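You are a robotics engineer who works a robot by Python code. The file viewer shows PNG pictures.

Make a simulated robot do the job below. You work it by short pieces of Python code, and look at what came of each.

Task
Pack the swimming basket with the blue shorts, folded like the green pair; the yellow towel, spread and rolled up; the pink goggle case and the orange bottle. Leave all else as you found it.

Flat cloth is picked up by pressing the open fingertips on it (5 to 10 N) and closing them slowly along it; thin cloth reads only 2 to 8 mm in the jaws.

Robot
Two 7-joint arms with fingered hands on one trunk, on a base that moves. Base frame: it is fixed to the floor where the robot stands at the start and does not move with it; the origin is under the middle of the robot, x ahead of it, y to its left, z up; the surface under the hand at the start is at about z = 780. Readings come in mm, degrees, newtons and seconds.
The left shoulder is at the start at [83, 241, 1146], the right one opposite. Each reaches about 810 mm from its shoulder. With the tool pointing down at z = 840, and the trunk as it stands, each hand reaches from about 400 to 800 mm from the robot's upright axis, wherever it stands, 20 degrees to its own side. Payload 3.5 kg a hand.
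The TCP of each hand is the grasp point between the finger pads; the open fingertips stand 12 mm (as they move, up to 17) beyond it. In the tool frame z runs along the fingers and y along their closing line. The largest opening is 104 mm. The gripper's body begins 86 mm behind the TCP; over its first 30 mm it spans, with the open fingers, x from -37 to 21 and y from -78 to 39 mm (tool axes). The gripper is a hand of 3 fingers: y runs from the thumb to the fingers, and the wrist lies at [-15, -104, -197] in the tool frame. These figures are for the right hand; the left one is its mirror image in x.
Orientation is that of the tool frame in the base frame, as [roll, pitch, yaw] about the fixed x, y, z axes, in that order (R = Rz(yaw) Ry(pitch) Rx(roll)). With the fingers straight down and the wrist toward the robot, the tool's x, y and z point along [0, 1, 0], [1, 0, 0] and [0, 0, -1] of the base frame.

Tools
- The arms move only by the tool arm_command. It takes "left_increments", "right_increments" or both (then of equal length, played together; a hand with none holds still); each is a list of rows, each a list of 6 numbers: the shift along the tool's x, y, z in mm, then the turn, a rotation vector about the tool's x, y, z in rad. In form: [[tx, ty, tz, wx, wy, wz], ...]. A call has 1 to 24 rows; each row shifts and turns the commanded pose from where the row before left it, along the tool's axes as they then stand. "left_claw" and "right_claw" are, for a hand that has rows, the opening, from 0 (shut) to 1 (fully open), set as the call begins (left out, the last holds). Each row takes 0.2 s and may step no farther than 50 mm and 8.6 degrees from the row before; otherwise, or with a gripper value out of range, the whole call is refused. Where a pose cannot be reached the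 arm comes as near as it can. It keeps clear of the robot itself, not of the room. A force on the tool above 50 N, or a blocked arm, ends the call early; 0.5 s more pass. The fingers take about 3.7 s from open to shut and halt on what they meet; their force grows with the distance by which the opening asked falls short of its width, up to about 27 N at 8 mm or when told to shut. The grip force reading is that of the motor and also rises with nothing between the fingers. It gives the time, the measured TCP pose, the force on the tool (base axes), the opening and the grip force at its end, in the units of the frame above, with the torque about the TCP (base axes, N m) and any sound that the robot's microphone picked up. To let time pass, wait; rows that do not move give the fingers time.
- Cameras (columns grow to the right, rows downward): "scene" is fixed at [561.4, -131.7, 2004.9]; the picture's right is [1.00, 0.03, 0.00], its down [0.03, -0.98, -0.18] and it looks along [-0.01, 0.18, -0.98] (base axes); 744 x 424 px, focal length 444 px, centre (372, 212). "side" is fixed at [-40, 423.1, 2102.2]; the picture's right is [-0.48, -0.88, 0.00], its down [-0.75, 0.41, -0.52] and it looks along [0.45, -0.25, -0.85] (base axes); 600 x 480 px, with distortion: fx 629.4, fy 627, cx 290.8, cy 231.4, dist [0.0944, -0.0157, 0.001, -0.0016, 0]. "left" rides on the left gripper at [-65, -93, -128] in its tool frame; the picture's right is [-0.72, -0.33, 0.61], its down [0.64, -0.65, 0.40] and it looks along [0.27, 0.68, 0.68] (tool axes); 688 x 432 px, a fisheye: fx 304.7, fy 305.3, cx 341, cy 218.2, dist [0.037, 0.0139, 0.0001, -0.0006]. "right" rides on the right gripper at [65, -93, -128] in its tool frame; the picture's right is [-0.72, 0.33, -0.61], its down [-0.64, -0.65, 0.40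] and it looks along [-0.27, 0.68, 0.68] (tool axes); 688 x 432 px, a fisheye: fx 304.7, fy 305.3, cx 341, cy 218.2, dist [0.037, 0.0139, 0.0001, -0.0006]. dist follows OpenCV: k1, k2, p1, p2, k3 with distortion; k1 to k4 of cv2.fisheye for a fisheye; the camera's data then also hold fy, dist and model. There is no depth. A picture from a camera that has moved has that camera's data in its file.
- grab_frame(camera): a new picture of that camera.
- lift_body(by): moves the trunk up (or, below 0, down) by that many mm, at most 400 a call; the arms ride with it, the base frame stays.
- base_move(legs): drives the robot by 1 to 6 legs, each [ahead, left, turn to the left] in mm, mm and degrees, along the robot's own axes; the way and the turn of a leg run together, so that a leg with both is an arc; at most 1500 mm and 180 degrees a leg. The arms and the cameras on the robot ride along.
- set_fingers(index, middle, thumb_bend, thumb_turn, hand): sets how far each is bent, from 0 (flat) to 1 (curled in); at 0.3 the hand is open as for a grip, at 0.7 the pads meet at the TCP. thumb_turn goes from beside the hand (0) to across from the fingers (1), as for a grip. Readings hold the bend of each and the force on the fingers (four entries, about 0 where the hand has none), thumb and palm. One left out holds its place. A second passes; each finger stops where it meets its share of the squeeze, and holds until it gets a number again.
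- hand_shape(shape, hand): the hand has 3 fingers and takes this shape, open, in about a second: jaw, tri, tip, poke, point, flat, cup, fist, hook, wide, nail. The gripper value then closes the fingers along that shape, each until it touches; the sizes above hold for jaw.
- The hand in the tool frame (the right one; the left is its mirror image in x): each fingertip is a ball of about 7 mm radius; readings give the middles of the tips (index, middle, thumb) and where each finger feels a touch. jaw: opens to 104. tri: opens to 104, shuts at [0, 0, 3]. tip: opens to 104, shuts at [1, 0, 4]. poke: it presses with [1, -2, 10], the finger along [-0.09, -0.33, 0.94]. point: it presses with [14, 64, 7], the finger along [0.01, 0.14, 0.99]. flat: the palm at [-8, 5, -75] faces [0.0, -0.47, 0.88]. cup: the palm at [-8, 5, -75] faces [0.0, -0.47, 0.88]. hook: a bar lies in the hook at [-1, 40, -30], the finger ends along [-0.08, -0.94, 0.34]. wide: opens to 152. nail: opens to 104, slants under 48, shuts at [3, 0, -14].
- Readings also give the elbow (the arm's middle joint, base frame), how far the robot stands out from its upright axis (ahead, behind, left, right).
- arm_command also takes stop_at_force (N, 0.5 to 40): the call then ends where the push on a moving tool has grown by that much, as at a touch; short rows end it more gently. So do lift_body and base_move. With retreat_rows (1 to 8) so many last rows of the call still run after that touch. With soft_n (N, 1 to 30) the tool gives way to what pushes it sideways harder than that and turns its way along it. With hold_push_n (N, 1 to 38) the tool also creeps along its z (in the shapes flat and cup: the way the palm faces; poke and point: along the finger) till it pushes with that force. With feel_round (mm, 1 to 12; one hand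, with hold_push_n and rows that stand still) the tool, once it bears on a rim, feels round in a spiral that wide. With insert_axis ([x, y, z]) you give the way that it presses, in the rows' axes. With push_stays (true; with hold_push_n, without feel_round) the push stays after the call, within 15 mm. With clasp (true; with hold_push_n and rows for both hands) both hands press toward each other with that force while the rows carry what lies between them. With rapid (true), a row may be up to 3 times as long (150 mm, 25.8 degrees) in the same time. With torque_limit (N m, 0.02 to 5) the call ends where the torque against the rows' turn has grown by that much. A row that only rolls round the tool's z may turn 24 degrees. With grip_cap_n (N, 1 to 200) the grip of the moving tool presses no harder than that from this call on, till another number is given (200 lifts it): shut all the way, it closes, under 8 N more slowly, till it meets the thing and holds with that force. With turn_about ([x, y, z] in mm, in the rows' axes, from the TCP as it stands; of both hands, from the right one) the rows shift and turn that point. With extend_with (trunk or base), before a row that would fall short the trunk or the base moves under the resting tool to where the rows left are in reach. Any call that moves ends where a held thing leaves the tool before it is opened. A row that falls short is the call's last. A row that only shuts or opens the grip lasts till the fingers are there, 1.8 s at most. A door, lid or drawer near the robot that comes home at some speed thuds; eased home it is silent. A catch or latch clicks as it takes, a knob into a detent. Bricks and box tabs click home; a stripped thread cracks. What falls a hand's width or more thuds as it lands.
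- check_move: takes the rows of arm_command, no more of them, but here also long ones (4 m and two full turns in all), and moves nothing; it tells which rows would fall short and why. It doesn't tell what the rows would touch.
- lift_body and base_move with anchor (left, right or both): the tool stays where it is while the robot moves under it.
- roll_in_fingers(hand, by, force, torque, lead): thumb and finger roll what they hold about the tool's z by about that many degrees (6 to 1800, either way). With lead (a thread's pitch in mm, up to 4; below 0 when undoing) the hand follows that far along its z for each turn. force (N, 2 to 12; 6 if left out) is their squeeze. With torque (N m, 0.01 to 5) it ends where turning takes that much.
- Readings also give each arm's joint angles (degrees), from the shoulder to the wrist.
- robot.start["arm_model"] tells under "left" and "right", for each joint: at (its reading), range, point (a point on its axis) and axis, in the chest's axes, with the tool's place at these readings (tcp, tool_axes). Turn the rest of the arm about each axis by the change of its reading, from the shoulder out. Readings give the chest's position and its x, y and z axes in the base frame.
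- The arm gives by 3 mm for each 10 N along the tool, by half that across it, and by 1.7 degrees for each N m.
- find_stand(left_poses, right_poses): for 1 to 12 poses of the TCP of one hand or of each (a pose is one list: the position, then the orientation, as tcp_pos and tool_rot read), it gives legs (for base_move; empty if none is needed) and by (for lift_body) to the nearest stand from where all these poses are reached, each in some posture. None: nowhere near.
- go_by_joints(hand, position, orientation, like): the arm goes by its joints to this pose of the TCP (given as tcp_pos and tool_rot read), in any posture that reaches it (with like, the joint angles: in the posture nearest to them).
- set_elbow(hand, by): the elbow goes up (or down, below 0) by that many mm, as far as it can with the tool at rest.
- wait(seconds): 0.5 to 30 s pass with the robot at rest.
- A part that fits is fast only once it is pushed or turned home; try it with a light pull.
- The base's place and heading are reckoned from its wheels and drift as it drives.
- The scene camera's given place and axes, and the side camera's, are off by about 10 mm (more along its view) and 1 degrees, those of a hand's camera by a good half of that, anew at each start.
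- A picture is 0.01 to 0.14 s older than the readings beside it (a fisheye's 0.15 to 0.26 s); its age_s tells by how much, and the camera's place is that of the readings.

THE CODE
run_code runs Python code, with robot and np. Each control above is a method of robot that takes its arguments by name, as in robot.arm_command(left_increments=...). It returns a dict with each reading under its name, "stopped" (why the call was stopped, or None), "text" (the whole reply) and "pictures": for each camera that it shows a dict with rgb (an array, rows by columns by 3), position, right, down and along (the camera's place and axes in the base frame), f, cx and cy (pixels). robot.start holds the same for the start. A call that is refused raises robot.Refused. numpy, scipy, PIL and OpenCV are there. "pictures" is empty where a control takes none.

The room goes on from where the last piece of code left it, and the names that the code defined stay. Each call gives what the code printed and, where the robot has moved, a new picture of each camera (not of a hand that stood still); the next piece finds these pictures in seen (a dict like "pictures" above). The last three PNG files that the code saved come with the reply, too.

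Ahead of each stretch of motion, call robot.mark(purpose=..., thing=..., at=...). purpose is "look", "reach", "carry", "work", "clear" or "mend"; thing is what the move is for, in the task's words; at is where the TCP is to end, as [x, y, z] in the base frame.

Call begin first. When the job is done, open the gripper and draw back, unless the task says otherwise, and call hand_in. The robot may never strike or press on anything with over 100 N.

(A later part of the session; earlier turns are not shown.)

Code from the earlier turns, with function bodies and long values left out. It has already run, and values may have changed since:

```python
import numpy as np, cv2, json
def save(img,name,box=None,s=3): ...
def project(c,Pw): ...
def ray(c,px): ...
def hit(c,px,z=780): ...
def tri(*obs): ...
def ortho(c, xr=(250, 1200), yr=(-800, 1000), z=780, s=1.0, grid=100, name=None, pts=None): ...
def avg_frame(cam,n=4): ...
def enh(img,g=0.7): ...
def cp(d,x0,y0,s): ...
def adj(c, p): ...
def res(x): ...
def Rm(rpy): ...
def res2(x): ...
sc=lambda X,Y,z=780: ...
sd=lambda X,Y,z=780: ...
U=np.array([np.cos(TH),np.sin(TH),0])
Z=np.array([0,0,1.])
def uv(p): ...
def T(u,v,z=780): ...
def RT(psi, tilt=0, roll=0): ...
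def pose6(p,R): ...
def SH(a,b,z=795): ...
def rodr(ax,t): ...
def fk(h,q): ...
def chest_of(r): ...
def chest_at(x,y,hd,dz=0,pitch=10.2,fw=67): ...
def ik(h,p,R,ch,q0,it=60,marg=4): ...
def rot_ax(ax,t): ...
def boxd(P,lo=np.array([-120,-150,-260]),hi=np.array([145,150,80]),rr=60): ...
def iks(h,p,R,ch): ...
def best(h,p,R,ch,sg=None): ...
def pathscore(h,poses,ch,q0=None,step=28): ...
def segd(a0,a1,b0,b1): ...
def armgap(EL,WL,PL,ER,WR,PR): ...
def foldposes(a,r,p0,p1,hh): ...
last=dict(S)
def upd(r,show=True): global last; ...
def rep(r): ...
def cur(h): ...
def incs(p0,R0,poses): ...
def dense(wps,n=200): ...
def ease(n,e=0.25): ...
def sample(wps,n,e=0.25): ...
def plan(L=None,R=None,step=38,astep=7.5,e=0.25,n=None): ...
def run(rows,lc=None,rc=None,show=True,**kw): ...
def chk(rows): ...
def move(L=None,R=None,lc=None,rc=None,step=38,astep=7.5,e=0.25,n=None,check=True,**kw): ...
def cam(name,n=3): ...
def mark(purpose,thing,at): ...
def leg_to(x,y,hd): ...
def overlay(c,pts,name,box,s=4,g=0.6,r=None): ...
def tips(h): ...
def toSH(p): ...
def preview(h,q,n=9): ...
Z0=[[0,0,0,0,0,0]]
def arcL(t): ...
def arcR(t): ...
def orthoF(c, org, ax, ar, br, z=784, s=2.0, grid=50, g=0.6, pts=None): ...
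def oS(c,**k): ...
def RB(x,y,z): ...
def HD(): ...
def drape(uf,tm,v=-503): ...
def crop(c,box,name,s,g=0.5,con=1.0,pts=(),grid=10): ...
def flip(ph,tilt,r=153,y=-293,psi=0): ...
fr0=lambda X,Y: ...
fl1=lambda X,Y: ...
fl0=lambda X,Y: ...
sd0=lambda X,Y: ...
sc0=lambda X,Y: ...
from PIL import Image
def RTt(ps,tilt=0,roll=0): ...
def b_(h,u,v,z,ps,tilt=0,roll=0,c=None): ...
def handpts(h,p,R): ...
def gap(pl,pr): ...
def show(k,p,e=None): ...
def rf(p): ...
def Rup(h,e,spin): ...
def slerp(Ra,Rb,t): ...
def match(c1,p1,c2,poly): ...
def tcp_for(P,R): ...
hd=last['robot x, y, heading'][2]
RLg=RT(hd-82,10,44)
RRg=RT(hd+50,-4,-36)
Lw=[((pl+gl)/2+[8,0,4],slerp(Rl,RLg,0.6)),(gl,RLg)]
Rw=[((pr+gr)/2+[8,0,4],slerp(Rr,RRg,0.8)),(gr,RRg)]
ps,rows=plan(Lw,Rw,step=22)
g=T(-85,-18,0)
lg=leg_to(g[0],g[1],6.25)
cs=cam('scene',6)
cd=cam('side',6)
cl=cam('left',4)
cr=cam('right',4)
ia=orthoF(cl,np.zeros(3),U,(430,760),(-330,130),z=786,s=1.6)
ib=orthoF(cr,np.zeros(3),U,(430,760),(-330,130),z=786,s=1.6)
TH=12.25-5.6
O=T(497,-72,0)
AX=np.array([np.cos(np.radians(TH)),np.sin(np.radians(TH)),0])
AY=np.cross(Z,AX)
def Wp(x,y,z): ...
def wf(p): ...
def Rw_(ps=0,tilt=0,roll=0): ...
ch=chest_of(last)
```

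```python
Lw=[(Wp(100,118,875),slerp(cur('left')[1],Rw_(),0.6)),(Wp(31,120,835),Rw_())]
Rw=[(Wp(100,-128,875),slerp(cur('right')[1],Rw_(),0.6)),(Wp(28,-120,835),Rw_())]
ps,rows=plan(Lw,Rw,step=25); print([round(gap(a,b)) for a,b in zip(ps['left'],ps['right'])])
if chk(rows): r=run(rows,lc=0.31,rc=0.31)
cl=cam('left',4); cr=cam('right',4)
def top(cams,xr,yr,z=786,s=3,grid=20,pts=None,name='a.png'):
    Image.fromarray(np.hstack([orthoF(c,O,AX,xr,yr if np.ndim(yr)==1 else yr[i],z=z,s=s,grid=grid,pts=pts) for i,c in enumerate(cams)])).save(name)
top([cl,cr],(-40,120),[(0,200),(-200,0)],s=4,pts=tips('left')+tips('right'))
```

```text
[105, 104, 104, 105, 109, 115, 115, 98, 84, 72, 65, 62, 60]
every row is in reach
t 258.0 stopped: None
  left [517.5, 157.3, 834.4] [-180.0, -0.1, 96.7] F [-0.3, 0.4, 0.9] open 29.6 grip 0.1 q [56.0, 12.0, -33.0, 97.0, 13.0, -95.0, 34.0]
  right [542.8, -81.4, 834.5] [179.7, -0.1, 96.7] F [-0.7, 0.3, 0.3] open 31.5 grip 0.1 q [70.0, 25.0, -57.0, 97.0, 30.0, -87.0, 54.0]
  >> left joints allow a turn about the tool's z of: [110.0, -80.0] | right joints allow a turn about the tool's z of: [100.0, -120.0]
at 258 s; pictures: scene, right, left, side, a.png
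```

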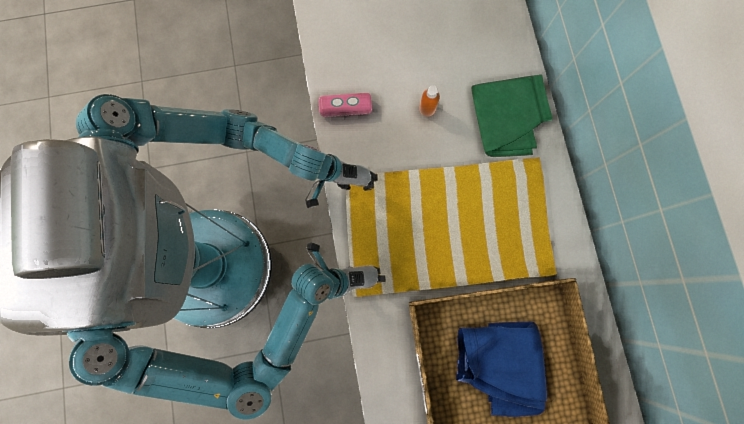

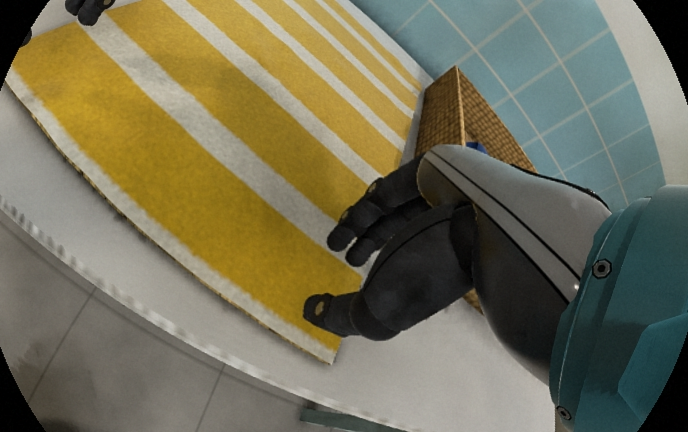

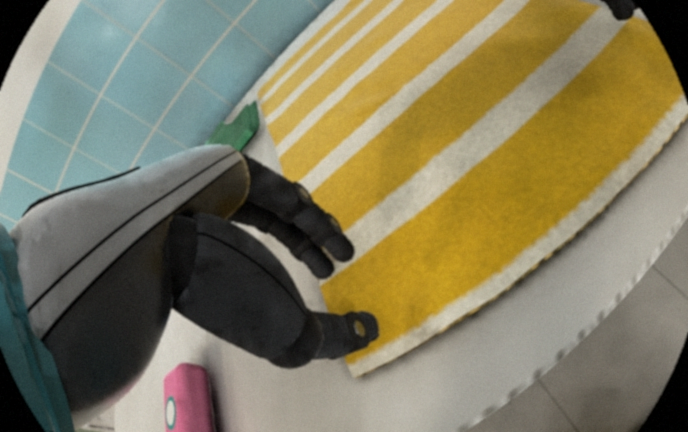

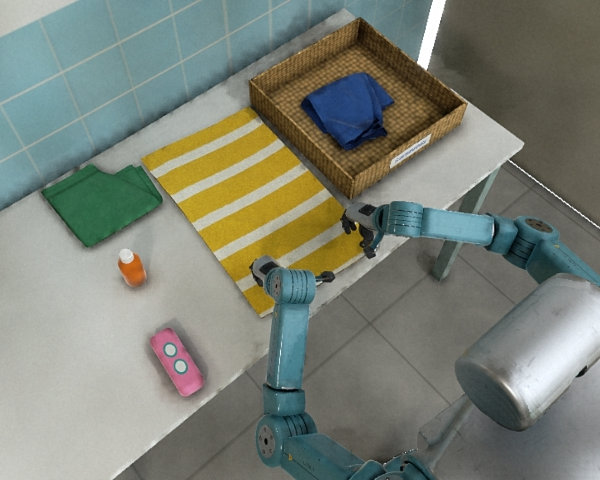

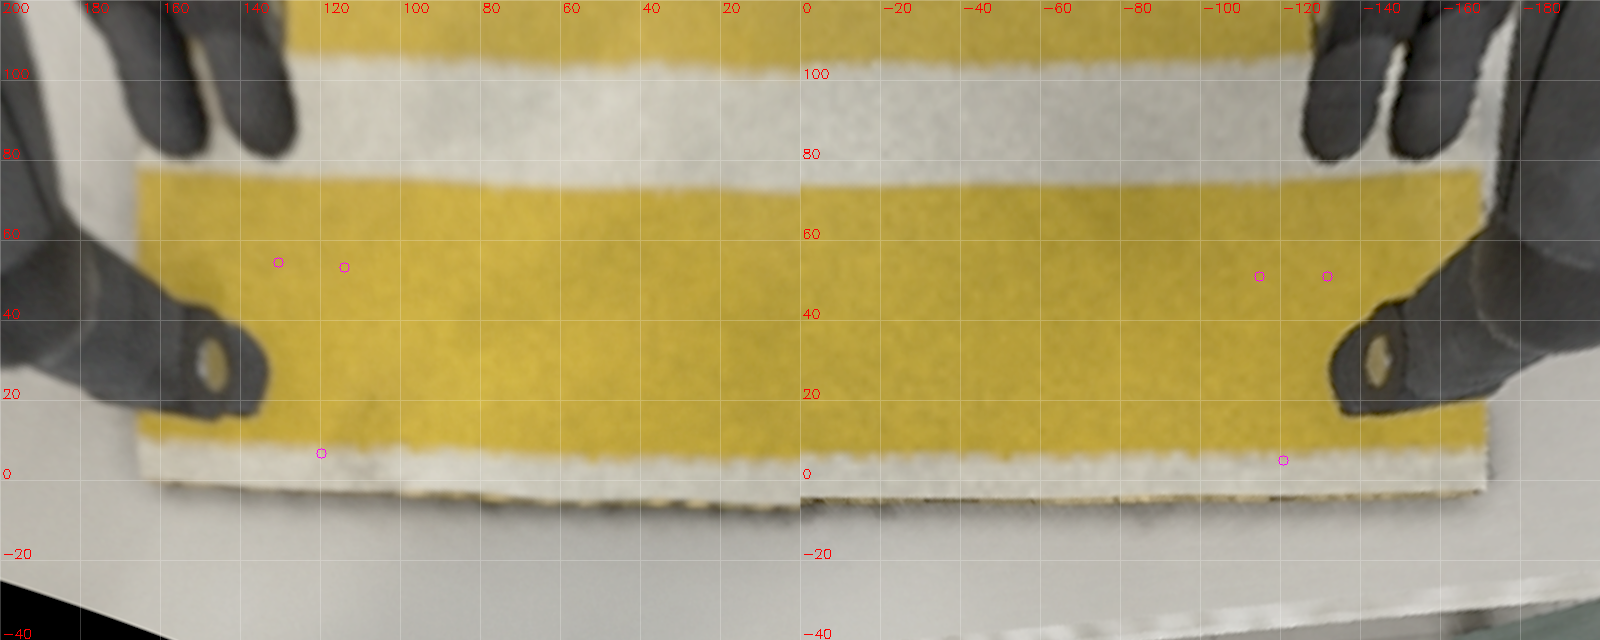

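```python
r=move([(Wp(29,119,801),Rw_(0,1.5))],[(Wp(27,-121,801),Rw_(0,1.5))],step=12,check=False)
mark('work','yellow towel',Wp(29,119,797))
r=upd(robot.arm_command(left_increments=Z0*5,right_increments=Z0*5,hold_push_n=7))
r=upd(robot.arm_command(left_increments=Z0*8,right_increments=Z0*8,left_claw=0,right_claw=0,hold_push_n=7))
print(last['left_fingertips'],last['right_fingertips'])
def hands(name='b.png',box=(150,120,560,432),g=0.55,n=3):
    global cl,cr
    cl=cam('left',n); cr=cam('right',n)
    x0,y0,x1,y1=box
    a=enh(cl['rgb'],g)[y0:y1,688-x1:688-x0]; b=enh(cr['rgb'],g)[y0:y1,x0:x1]
    im=np.hstack([a,b]); s=1600/im.shape[1]
    Image.fromarray(im).resize((1600,int(im.shape[0]*s)),Image.LANCZOS).save(name)
hands('a.png',(60,100,440,420))
```

```text
t 259.2 stopped: None
  left [516.3, 156.4, 800.7] [178.5, 0.1, 96.7] F [0.6, 0.5, 0.7] open 29.6 grip 0.0 q [51.0, 12.0, -34.0, 96.0, 10.0, -89.0, 35.0]
  right [541.5, -81.5, 800.6] [178.9, 0.0, 96.7] F [0.1, 0.6, 0.4] open 31.5 grip 0.0 q [66.0, 26.0, -59.0, 96.0, 26.0, -83.0, 55.0]
  >> left joints allow a turn about the tool's z of: [110.0, -100.0] | right joints allow a turn about the tool's z of: [100.0, -110.0]
t 260.8 stopped: None
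  left [516.1, 156.5, 794.7] [178.4, 0.1, 96.7] F [-0.3, 0.8, 6.9] open 31.8 grip 0.2 q [51.0, 12.0, -34.0, 96.0, 10.0, -88.0, 35.0]
  right [541.5, -81.4, 795.6] [178.8, -0.1, 96.7] F [-0.4, -0.5, 7.6] open 32.0 grip 0.1 q [66.0, 26.0, -59.0, 96.0, 26.0, -82.0, 55.0]
  >> left joints allow a turn about the tool's z of: [110.0, -100.0] | right joints allow a turn about the tool's z of: [100.0, -110.0]
t 264.1 stopped: None
  left [516.2, 156.4, 794.6] [178.3, 0.2, 96.7] F [-1.1, 0.5, 7.2] open 0.0 grip 27.3 q [51.0, 12.0, -34.0, 96.0, 10.0, -88.0, 35.0]
  right [541.1, -80.6, 796.5] [178.7, -0.2, 96.8] F [-2.3, 0.8, 7.7] open 0.0 grip 26.9 q [66.0, 26.0, -59.0, 96.0, 26.0, -82.0, 55.0]
  >> left joints allow a turn about the tool's z of: [110.0, -100.0] | right joints allow a turn about the tool's z of: [100.0, -110.0]
[[-5.8, 3.9, 4.7], [11.4, 1.3, 3.3], [-0.3, -11.2, 3.6]] [[5.7, 5.7, 5.6], [-12.7, 2.7, 4.3], [-1.5, -8.6, 4.4]]
at 264 s; pictures: scene, right, left, side, a.png
```

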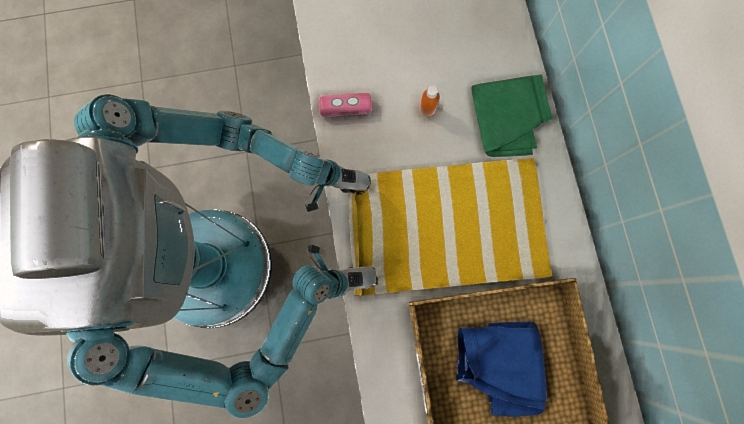

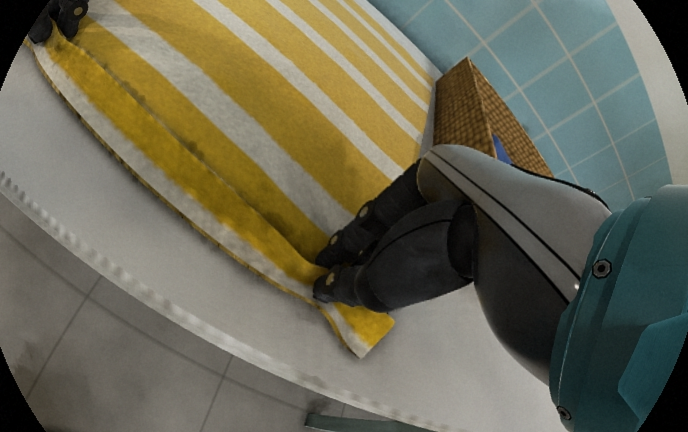

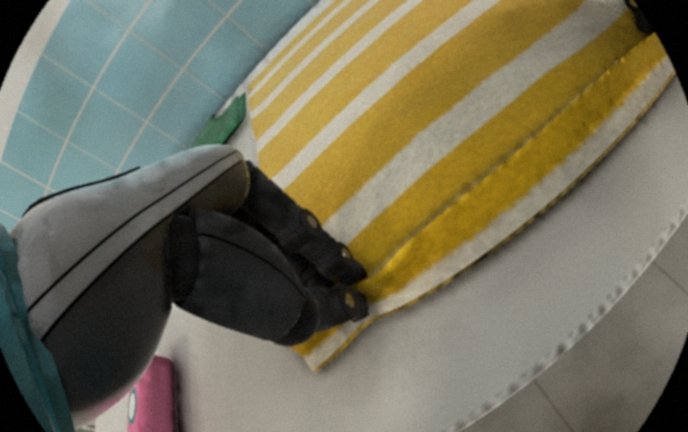

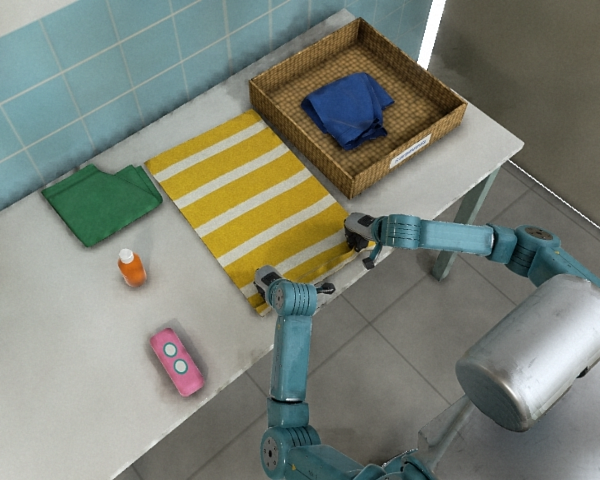

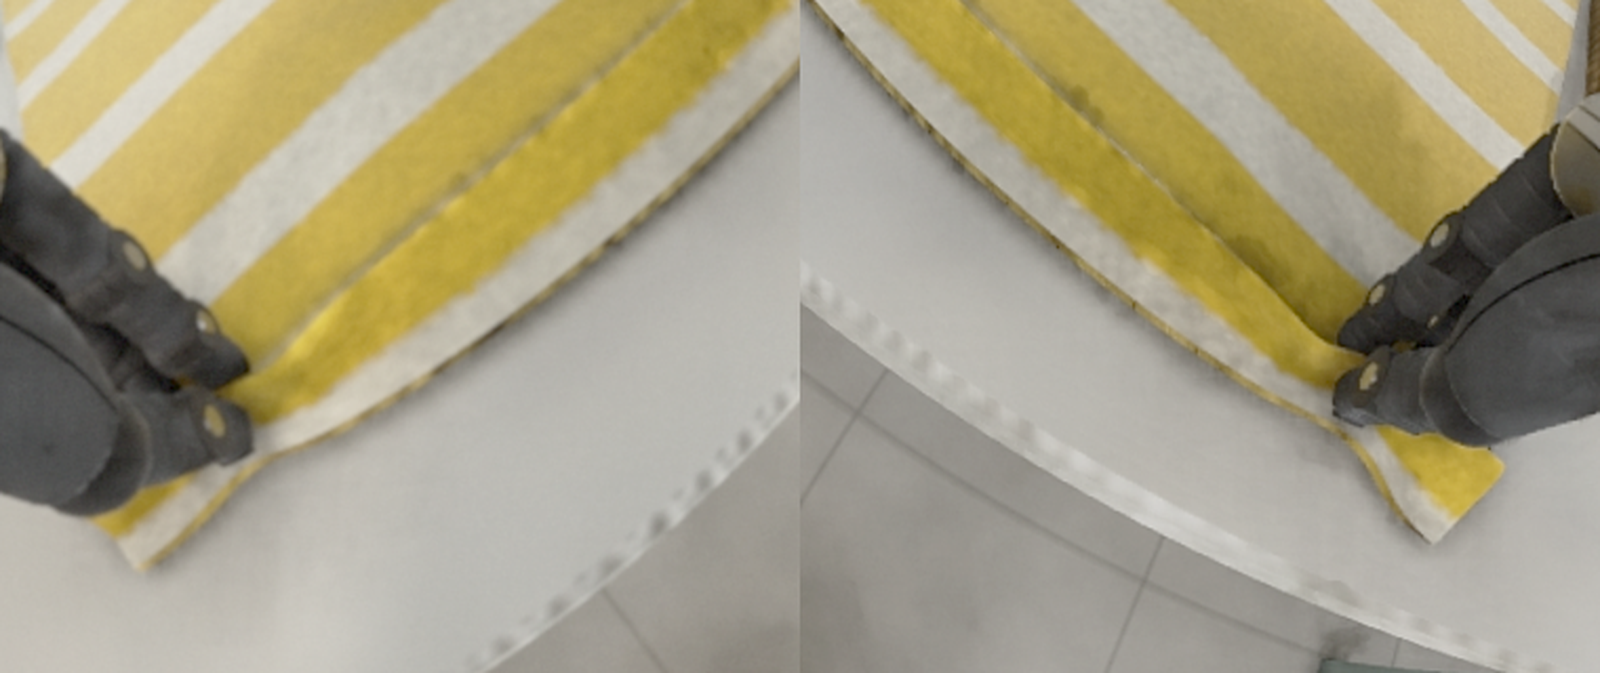

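```python
def both(path,ys=(119,-121),dx=(1,-1),ps=(0,0),**kw):
    L=[(Wp(x+dx[0],ys[0],z),Rw_(ps[0],t)) for x,z,t in path]; R=[(Wp(x+dx[1],ys[1],z),Rw_(ps[1],t)) for x,z,t in path]
    return move(L,R,**kw)
mark('work','yellow towel',Wp(94,120,812))
r=both([(32,818,1),(56,838,0),(85,834,-3),(93,813,-5)],ys=(120,-122),step=14)
hands('a.png',(60,100,440,420))
cd=cam('side',4); crop(cd,(220,200,400,330),'b.png',8,g=0.6,grid=0)
print(last['left_finger_force'],last['right_finger_force'])
```

```text
every row is in reach
t 266.7 stopped: None
  left [580.7, 164.9, 810.1] [-175.1, -0.1, 96.8] F [0.3, -2.1, 1.1] open 0.0 grip 26.9 q [68.0, 9.0, -39.0, 70.0, 21.0, -83.0, 32.0]
  right [606.8, -75.7, 809.6] [-175.0, 0.0, 96.6] F [-0.9, 1.9, 1.1] open 0.0 grip 26.7 q [76.0, 16.0, -56.0, 70.0, 34.0, -78.0, 42.0]
  >> left joints allow a turn about the tool's z of: [60.0, -60.0] | right joints allow a turn about the tool's z of: [60.0, -70.0]
26.9 26.7
at 267 s; pictures: scene, right, left, side, a.png, b.png
```

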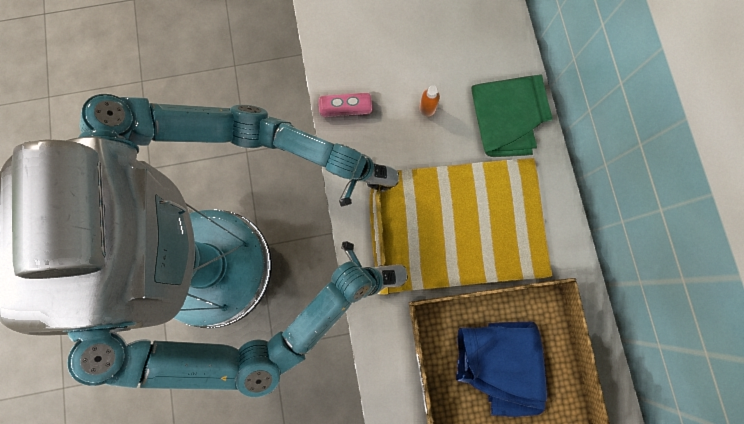

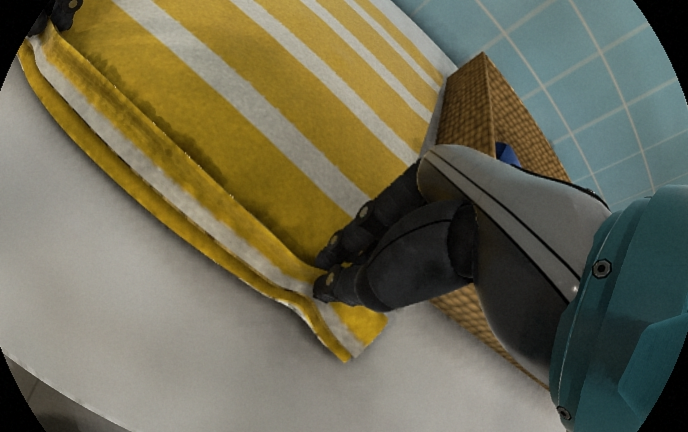

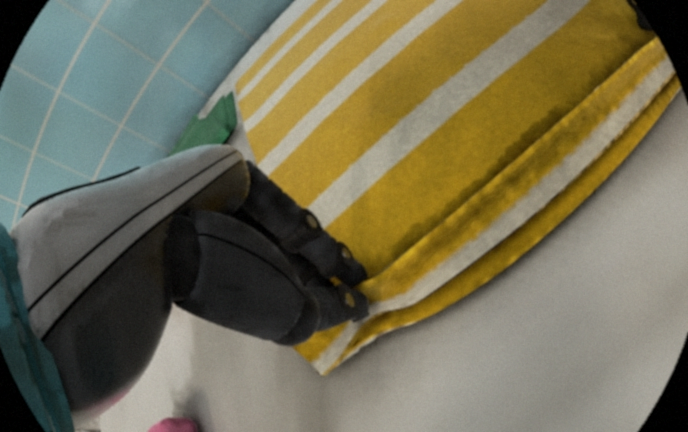

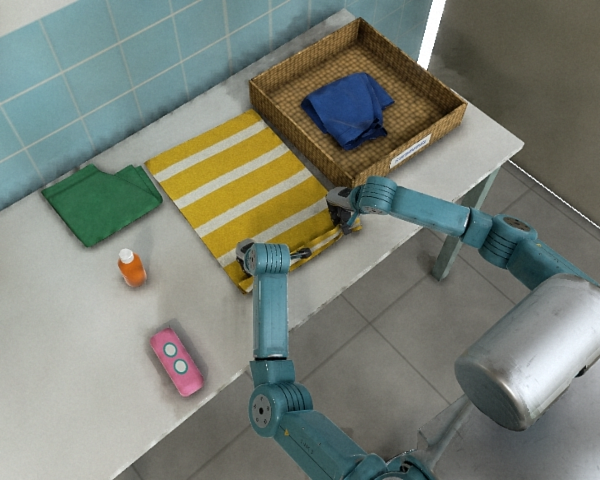

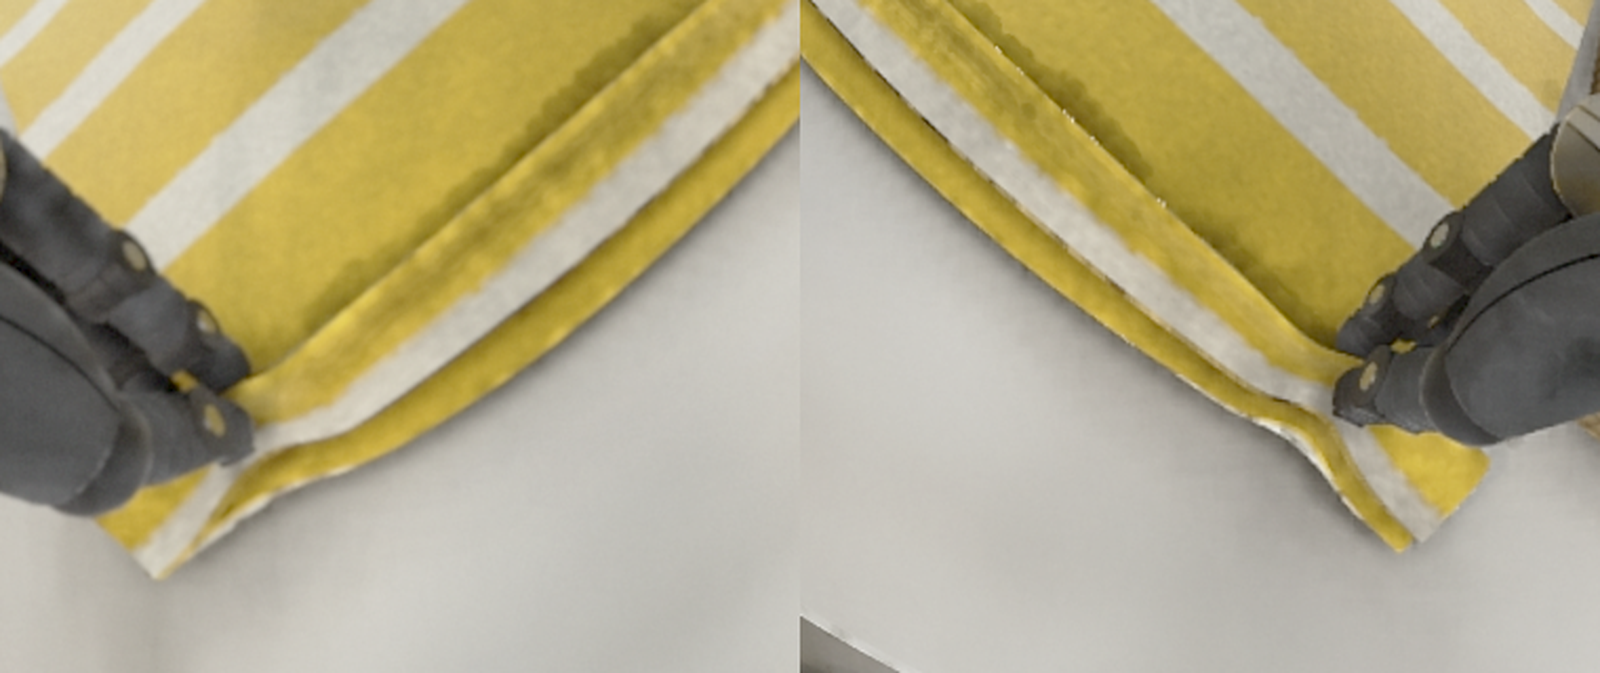

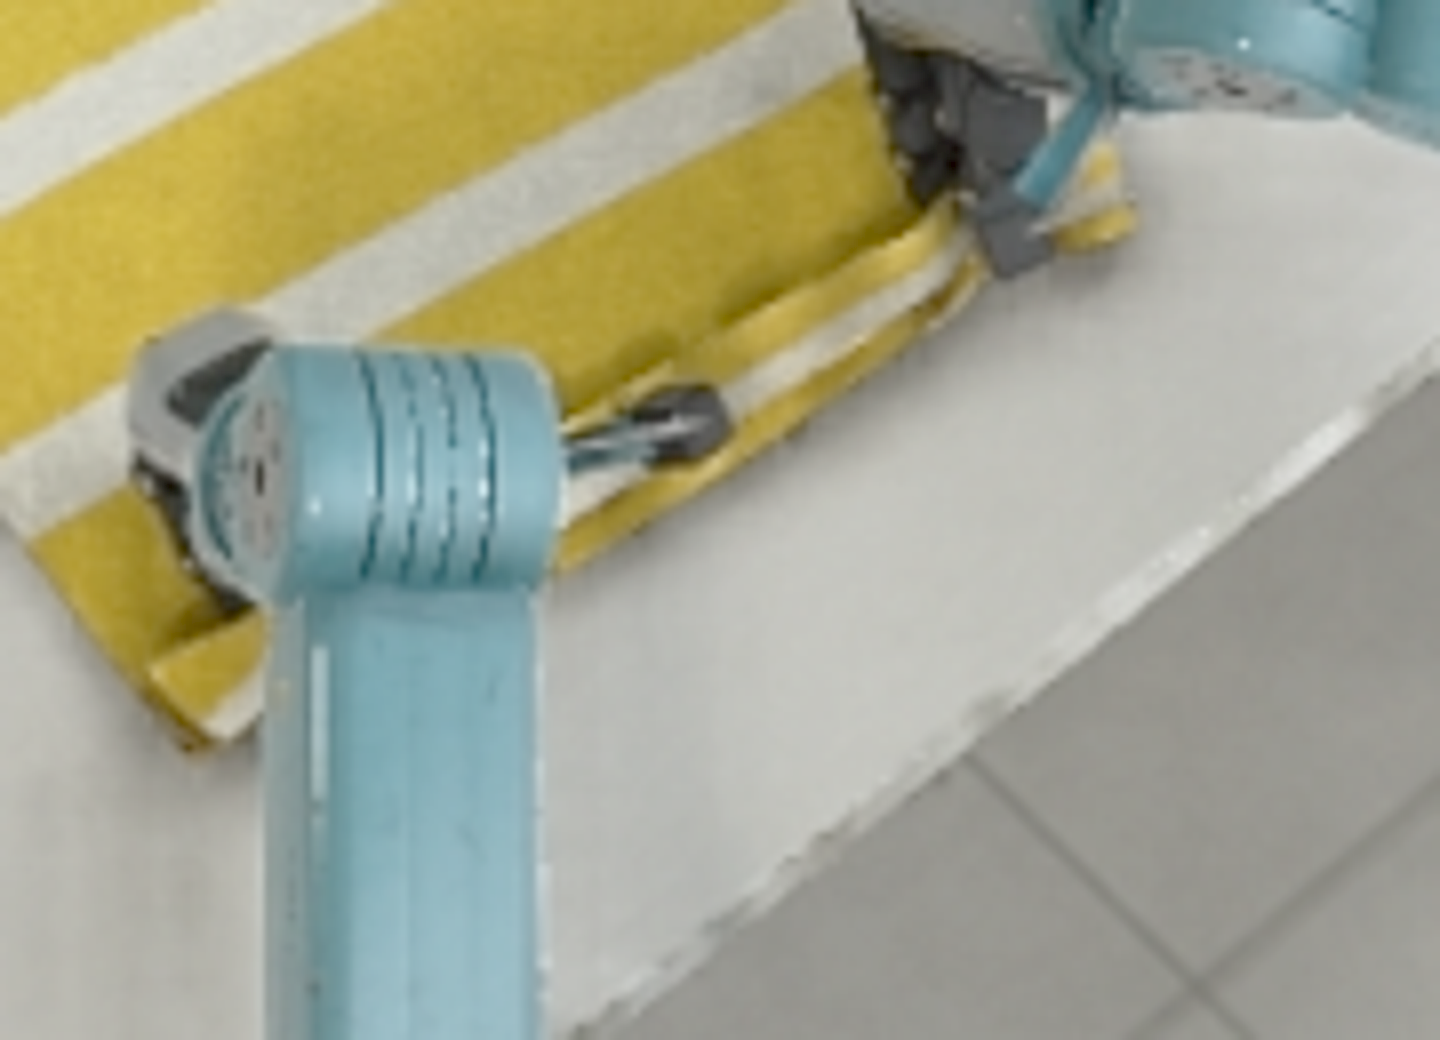

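```python
r=both([(101,809,-5)],ys=(119,-121),n=2,check=False)
r=both([(103,809,-4)],ys=(119,-121),n=3,lc=0.42,rc=0.42,check=False)
hands('a.png',(60,100,440,420),n=1)
r=both([(104,820,-2),(103,835,0)],ys=(119,-121),n=4,check=False)
hands('b.png',(60,100,440,420))
cd=cam('side',4); crop(cd,(220,200,400,330),'c.png',8,g=0.6,grid=0)
```

```text
t 267.5 stopped: None
  left [587.8, 165.4, 808.7] [-174.6, -0.1, 96.3] F [-0.8, -1.4, 0.6] open 0.0 grip 27.3 q [69.0, 8.0, -39.0, 66.0, 22.0, -82.0, 30.0]
  right [614.3, -74.1, 808.5] [-175.0, 0.1, 96.6] F [-0.5, 2.0, 0.9] open 0.0 grip 27.0 q [76.0, 15.0, -56.0, 67.0, 34.0, -77.0, 41.0]
  >> left joints allow a turn about the tool's z of: [60.0, -60.0] | right joints allow a turn about the tool's z of: [50.0, -60.0]
t 268.6 stopped: None
  left [591.3, 165.6, 808.6] [-176.0, 0.0, 96.7] F [-1.0, 0.2, -0.5] open 43.4 grip 0.1 q [69.0, 9.0, -39.0, 66.0, 21.0, -80.0, 31.0]
  right [616.3, -73.3, 808.8] [-175.8, 0.2, 96.6] F [-0.5, -0.2, 0.0] open 43.9 grip 0.1 q [76.0, 15.0, -56.0, 67.0, 34.0, -76.0, 41.0]
  >> left joints allow a turn about the tool's z of: [60.0, -60.0] | right joints allow a turn about the tool's z of: [60.0, -60.0]
t 270.5 stopped: None
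  left [590.1, 165.8, 834.8] [179.9, 0.3, 96.7] F [-0.2, 0.4, -0.1] open 43.9 grip 0.1 q [68.0, 10.0, -38.0, 74.0, 19.0, -82.0, 33.0]
  right [616.0, -73.5, 834.9] [179.8, 0.1, 96.6] F [0.0, -0.3, 0.0] open 45.1 grip 0.1 q [76.0, 17.0, -56.0, 74.0, 31.0, -78.0, 44.0]
  >> left joints allow a turn about the tool's z of: [70.0, -60.0] | right joints allow a turn about the tool's z of: [60.0, -70.0]
at 271 s; pictures: scene, right, left, side, a.png, b.png, c.png
```

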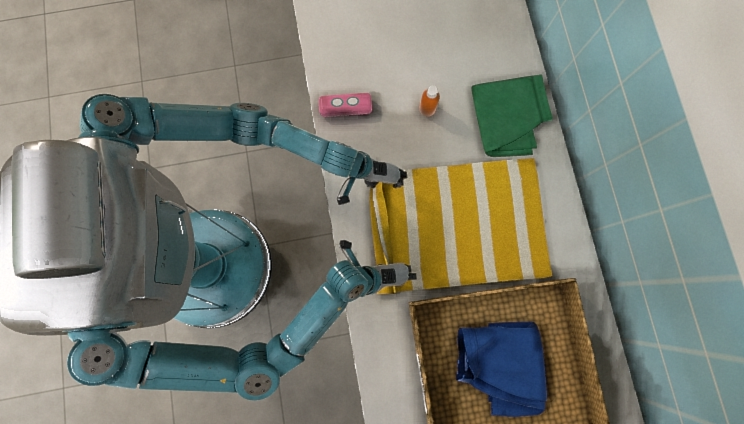

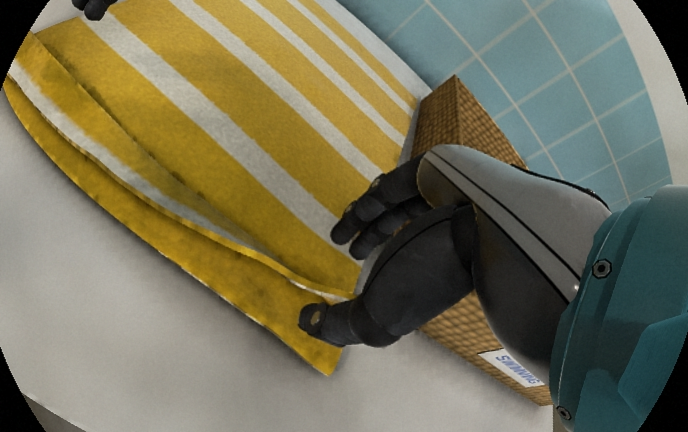

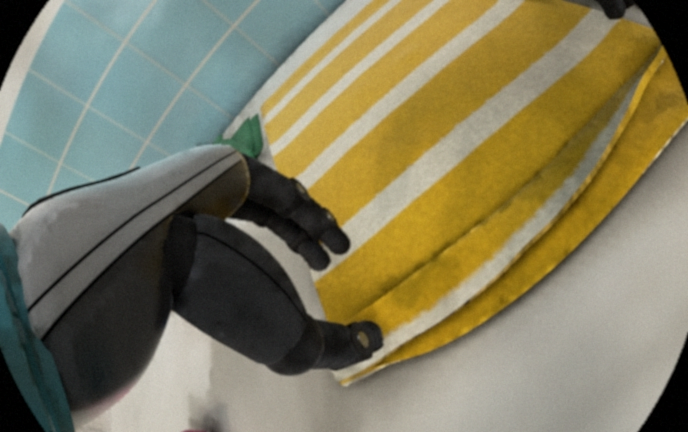

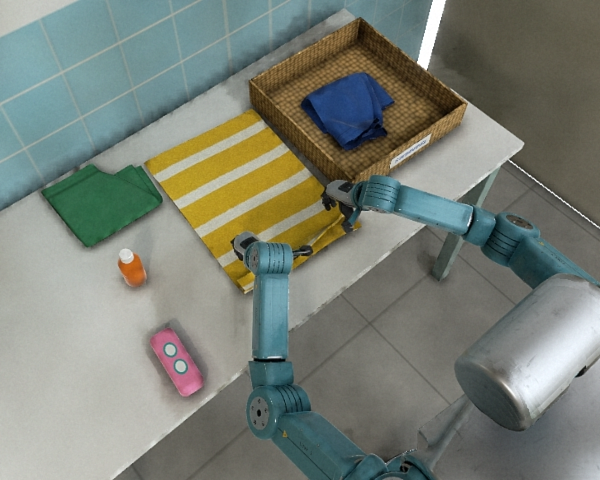

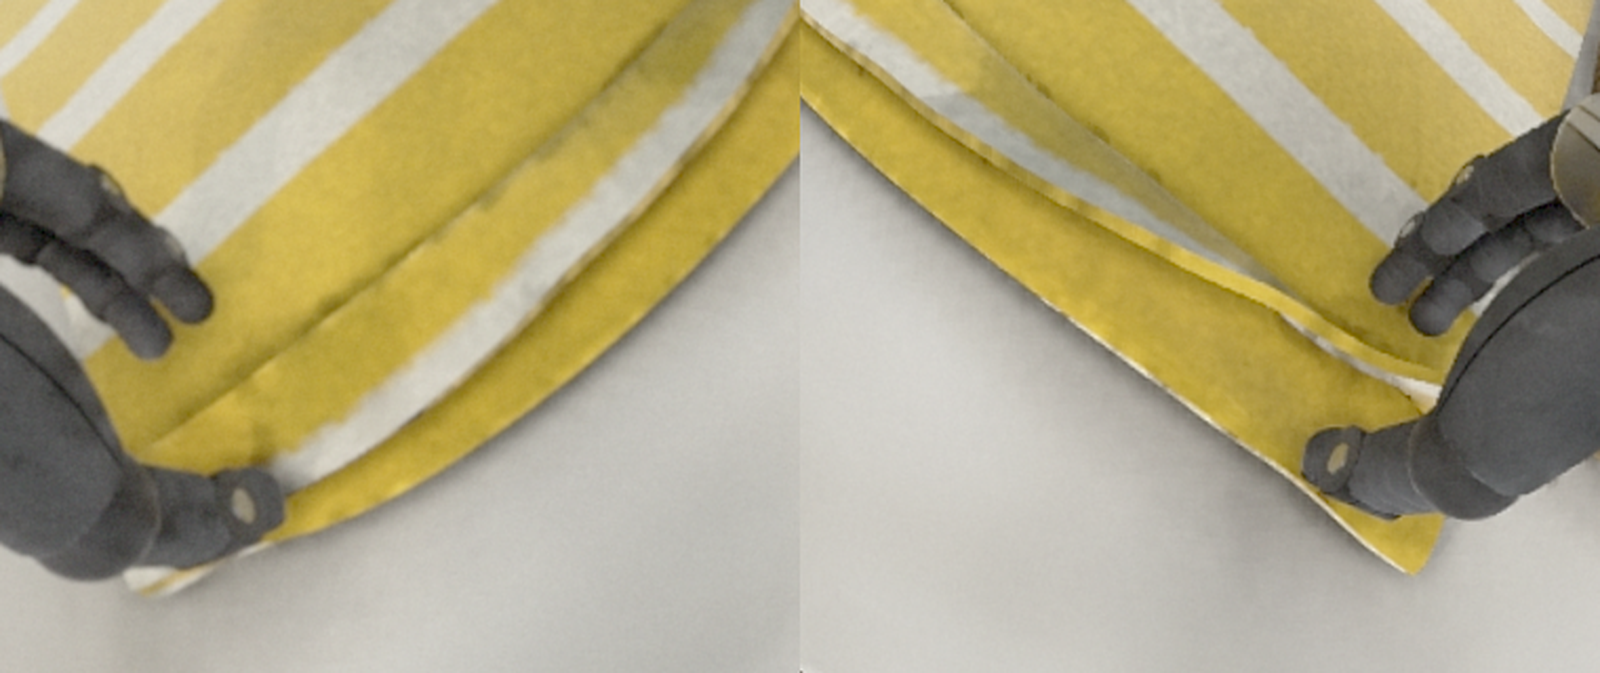

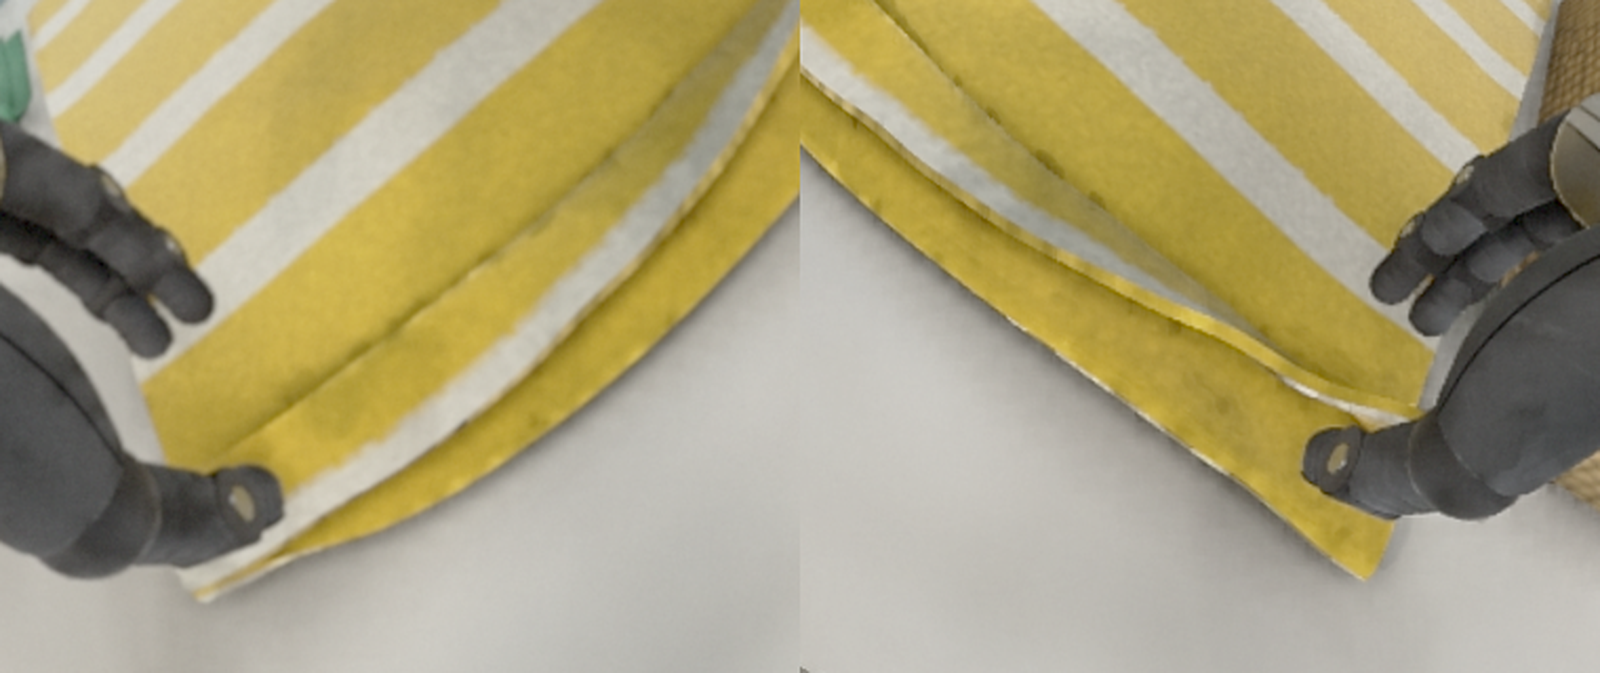

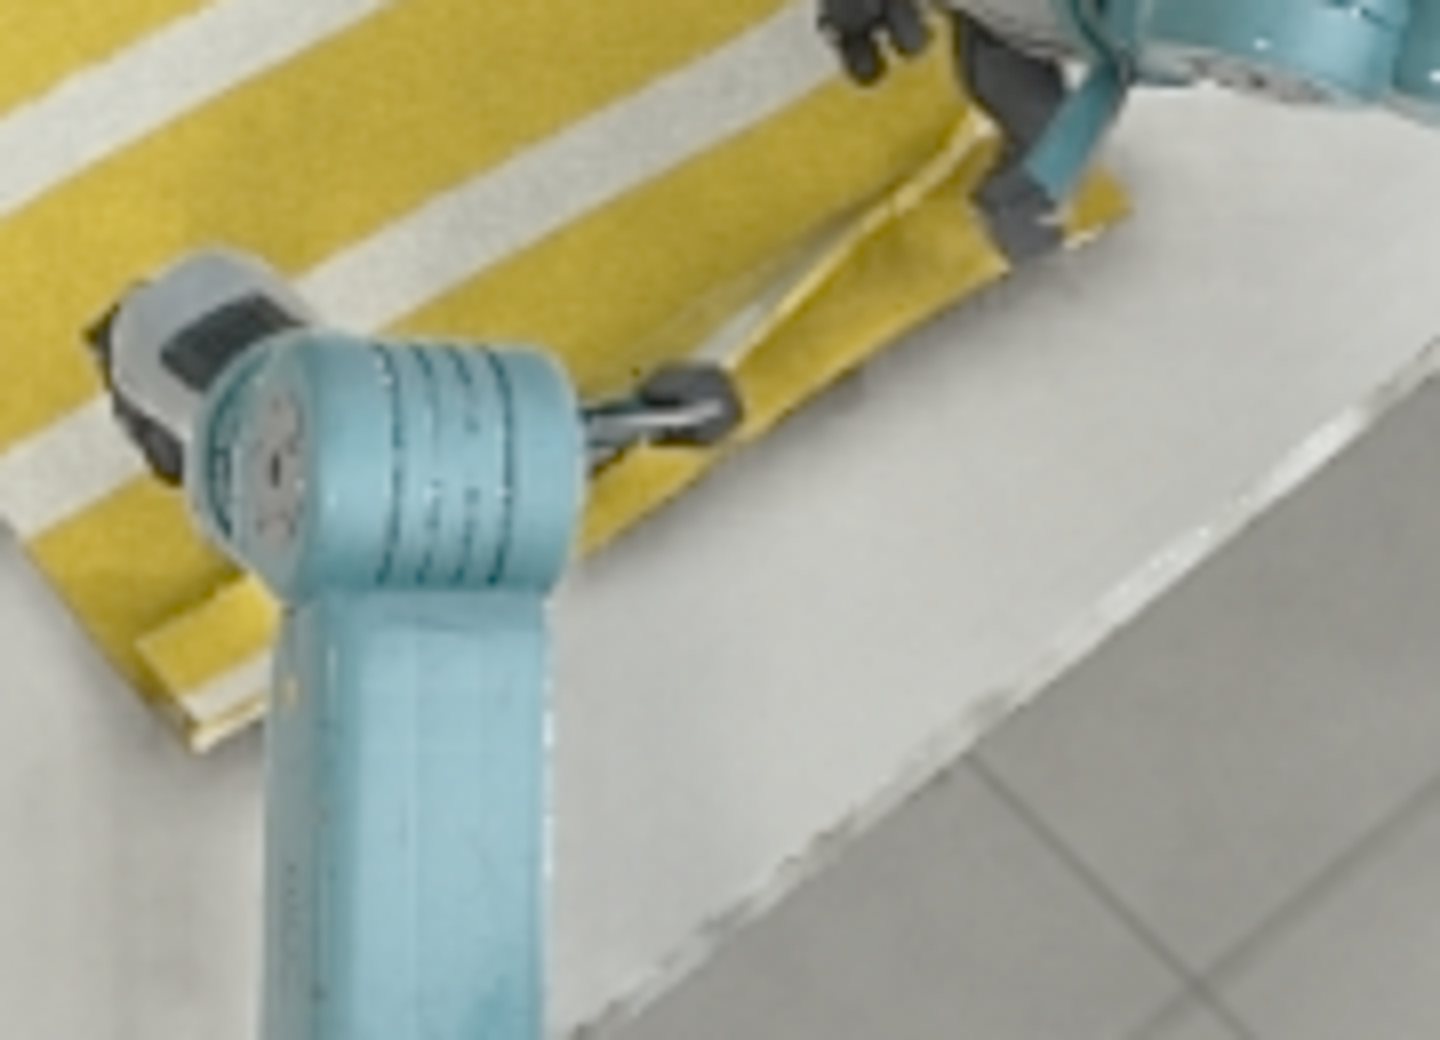

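```python
cl=cam('left',6); cr=cam('right',6); cs=cam('scene',8); cd=cam('side',8)
ims=[orthoF(c,O,AX,(30,190),(-190,190),z=800,s=4,grid=20) for c in (cs,cd)]
Image.fromarray(np.vstack(ims)).save('a.png')
ims=[orthoF(c,O,AX,(30,190),(-190,190),z=800,s=4,grid=20) for c in (cl,cr)]
Image.fromarray(np.vstack(ims)).save('b.png')
for c in (cs,cd,cl,cr): print(wf(c['position']))
print([wf(t) for t in tips('left')+tips('right')])
```

```text
[  41.6 -169.2 1988.5]
[-492.8  448.4 2097.8]
[ 18.5  55.4 956.5]
[  5.6 -54.6 969. ]
[array([132.4, 113.8, 830.8]), array([132.6, 130.6, 830.7]), array([ 73.8, 119.9, 831.9]), array([ 131.4, -115.4,  831. ]), array([ 131.2, -131.5,  831.9]), array([  71.3, -121.4,  831.9])]
at 271 s; pictures: a.png, b.png
```

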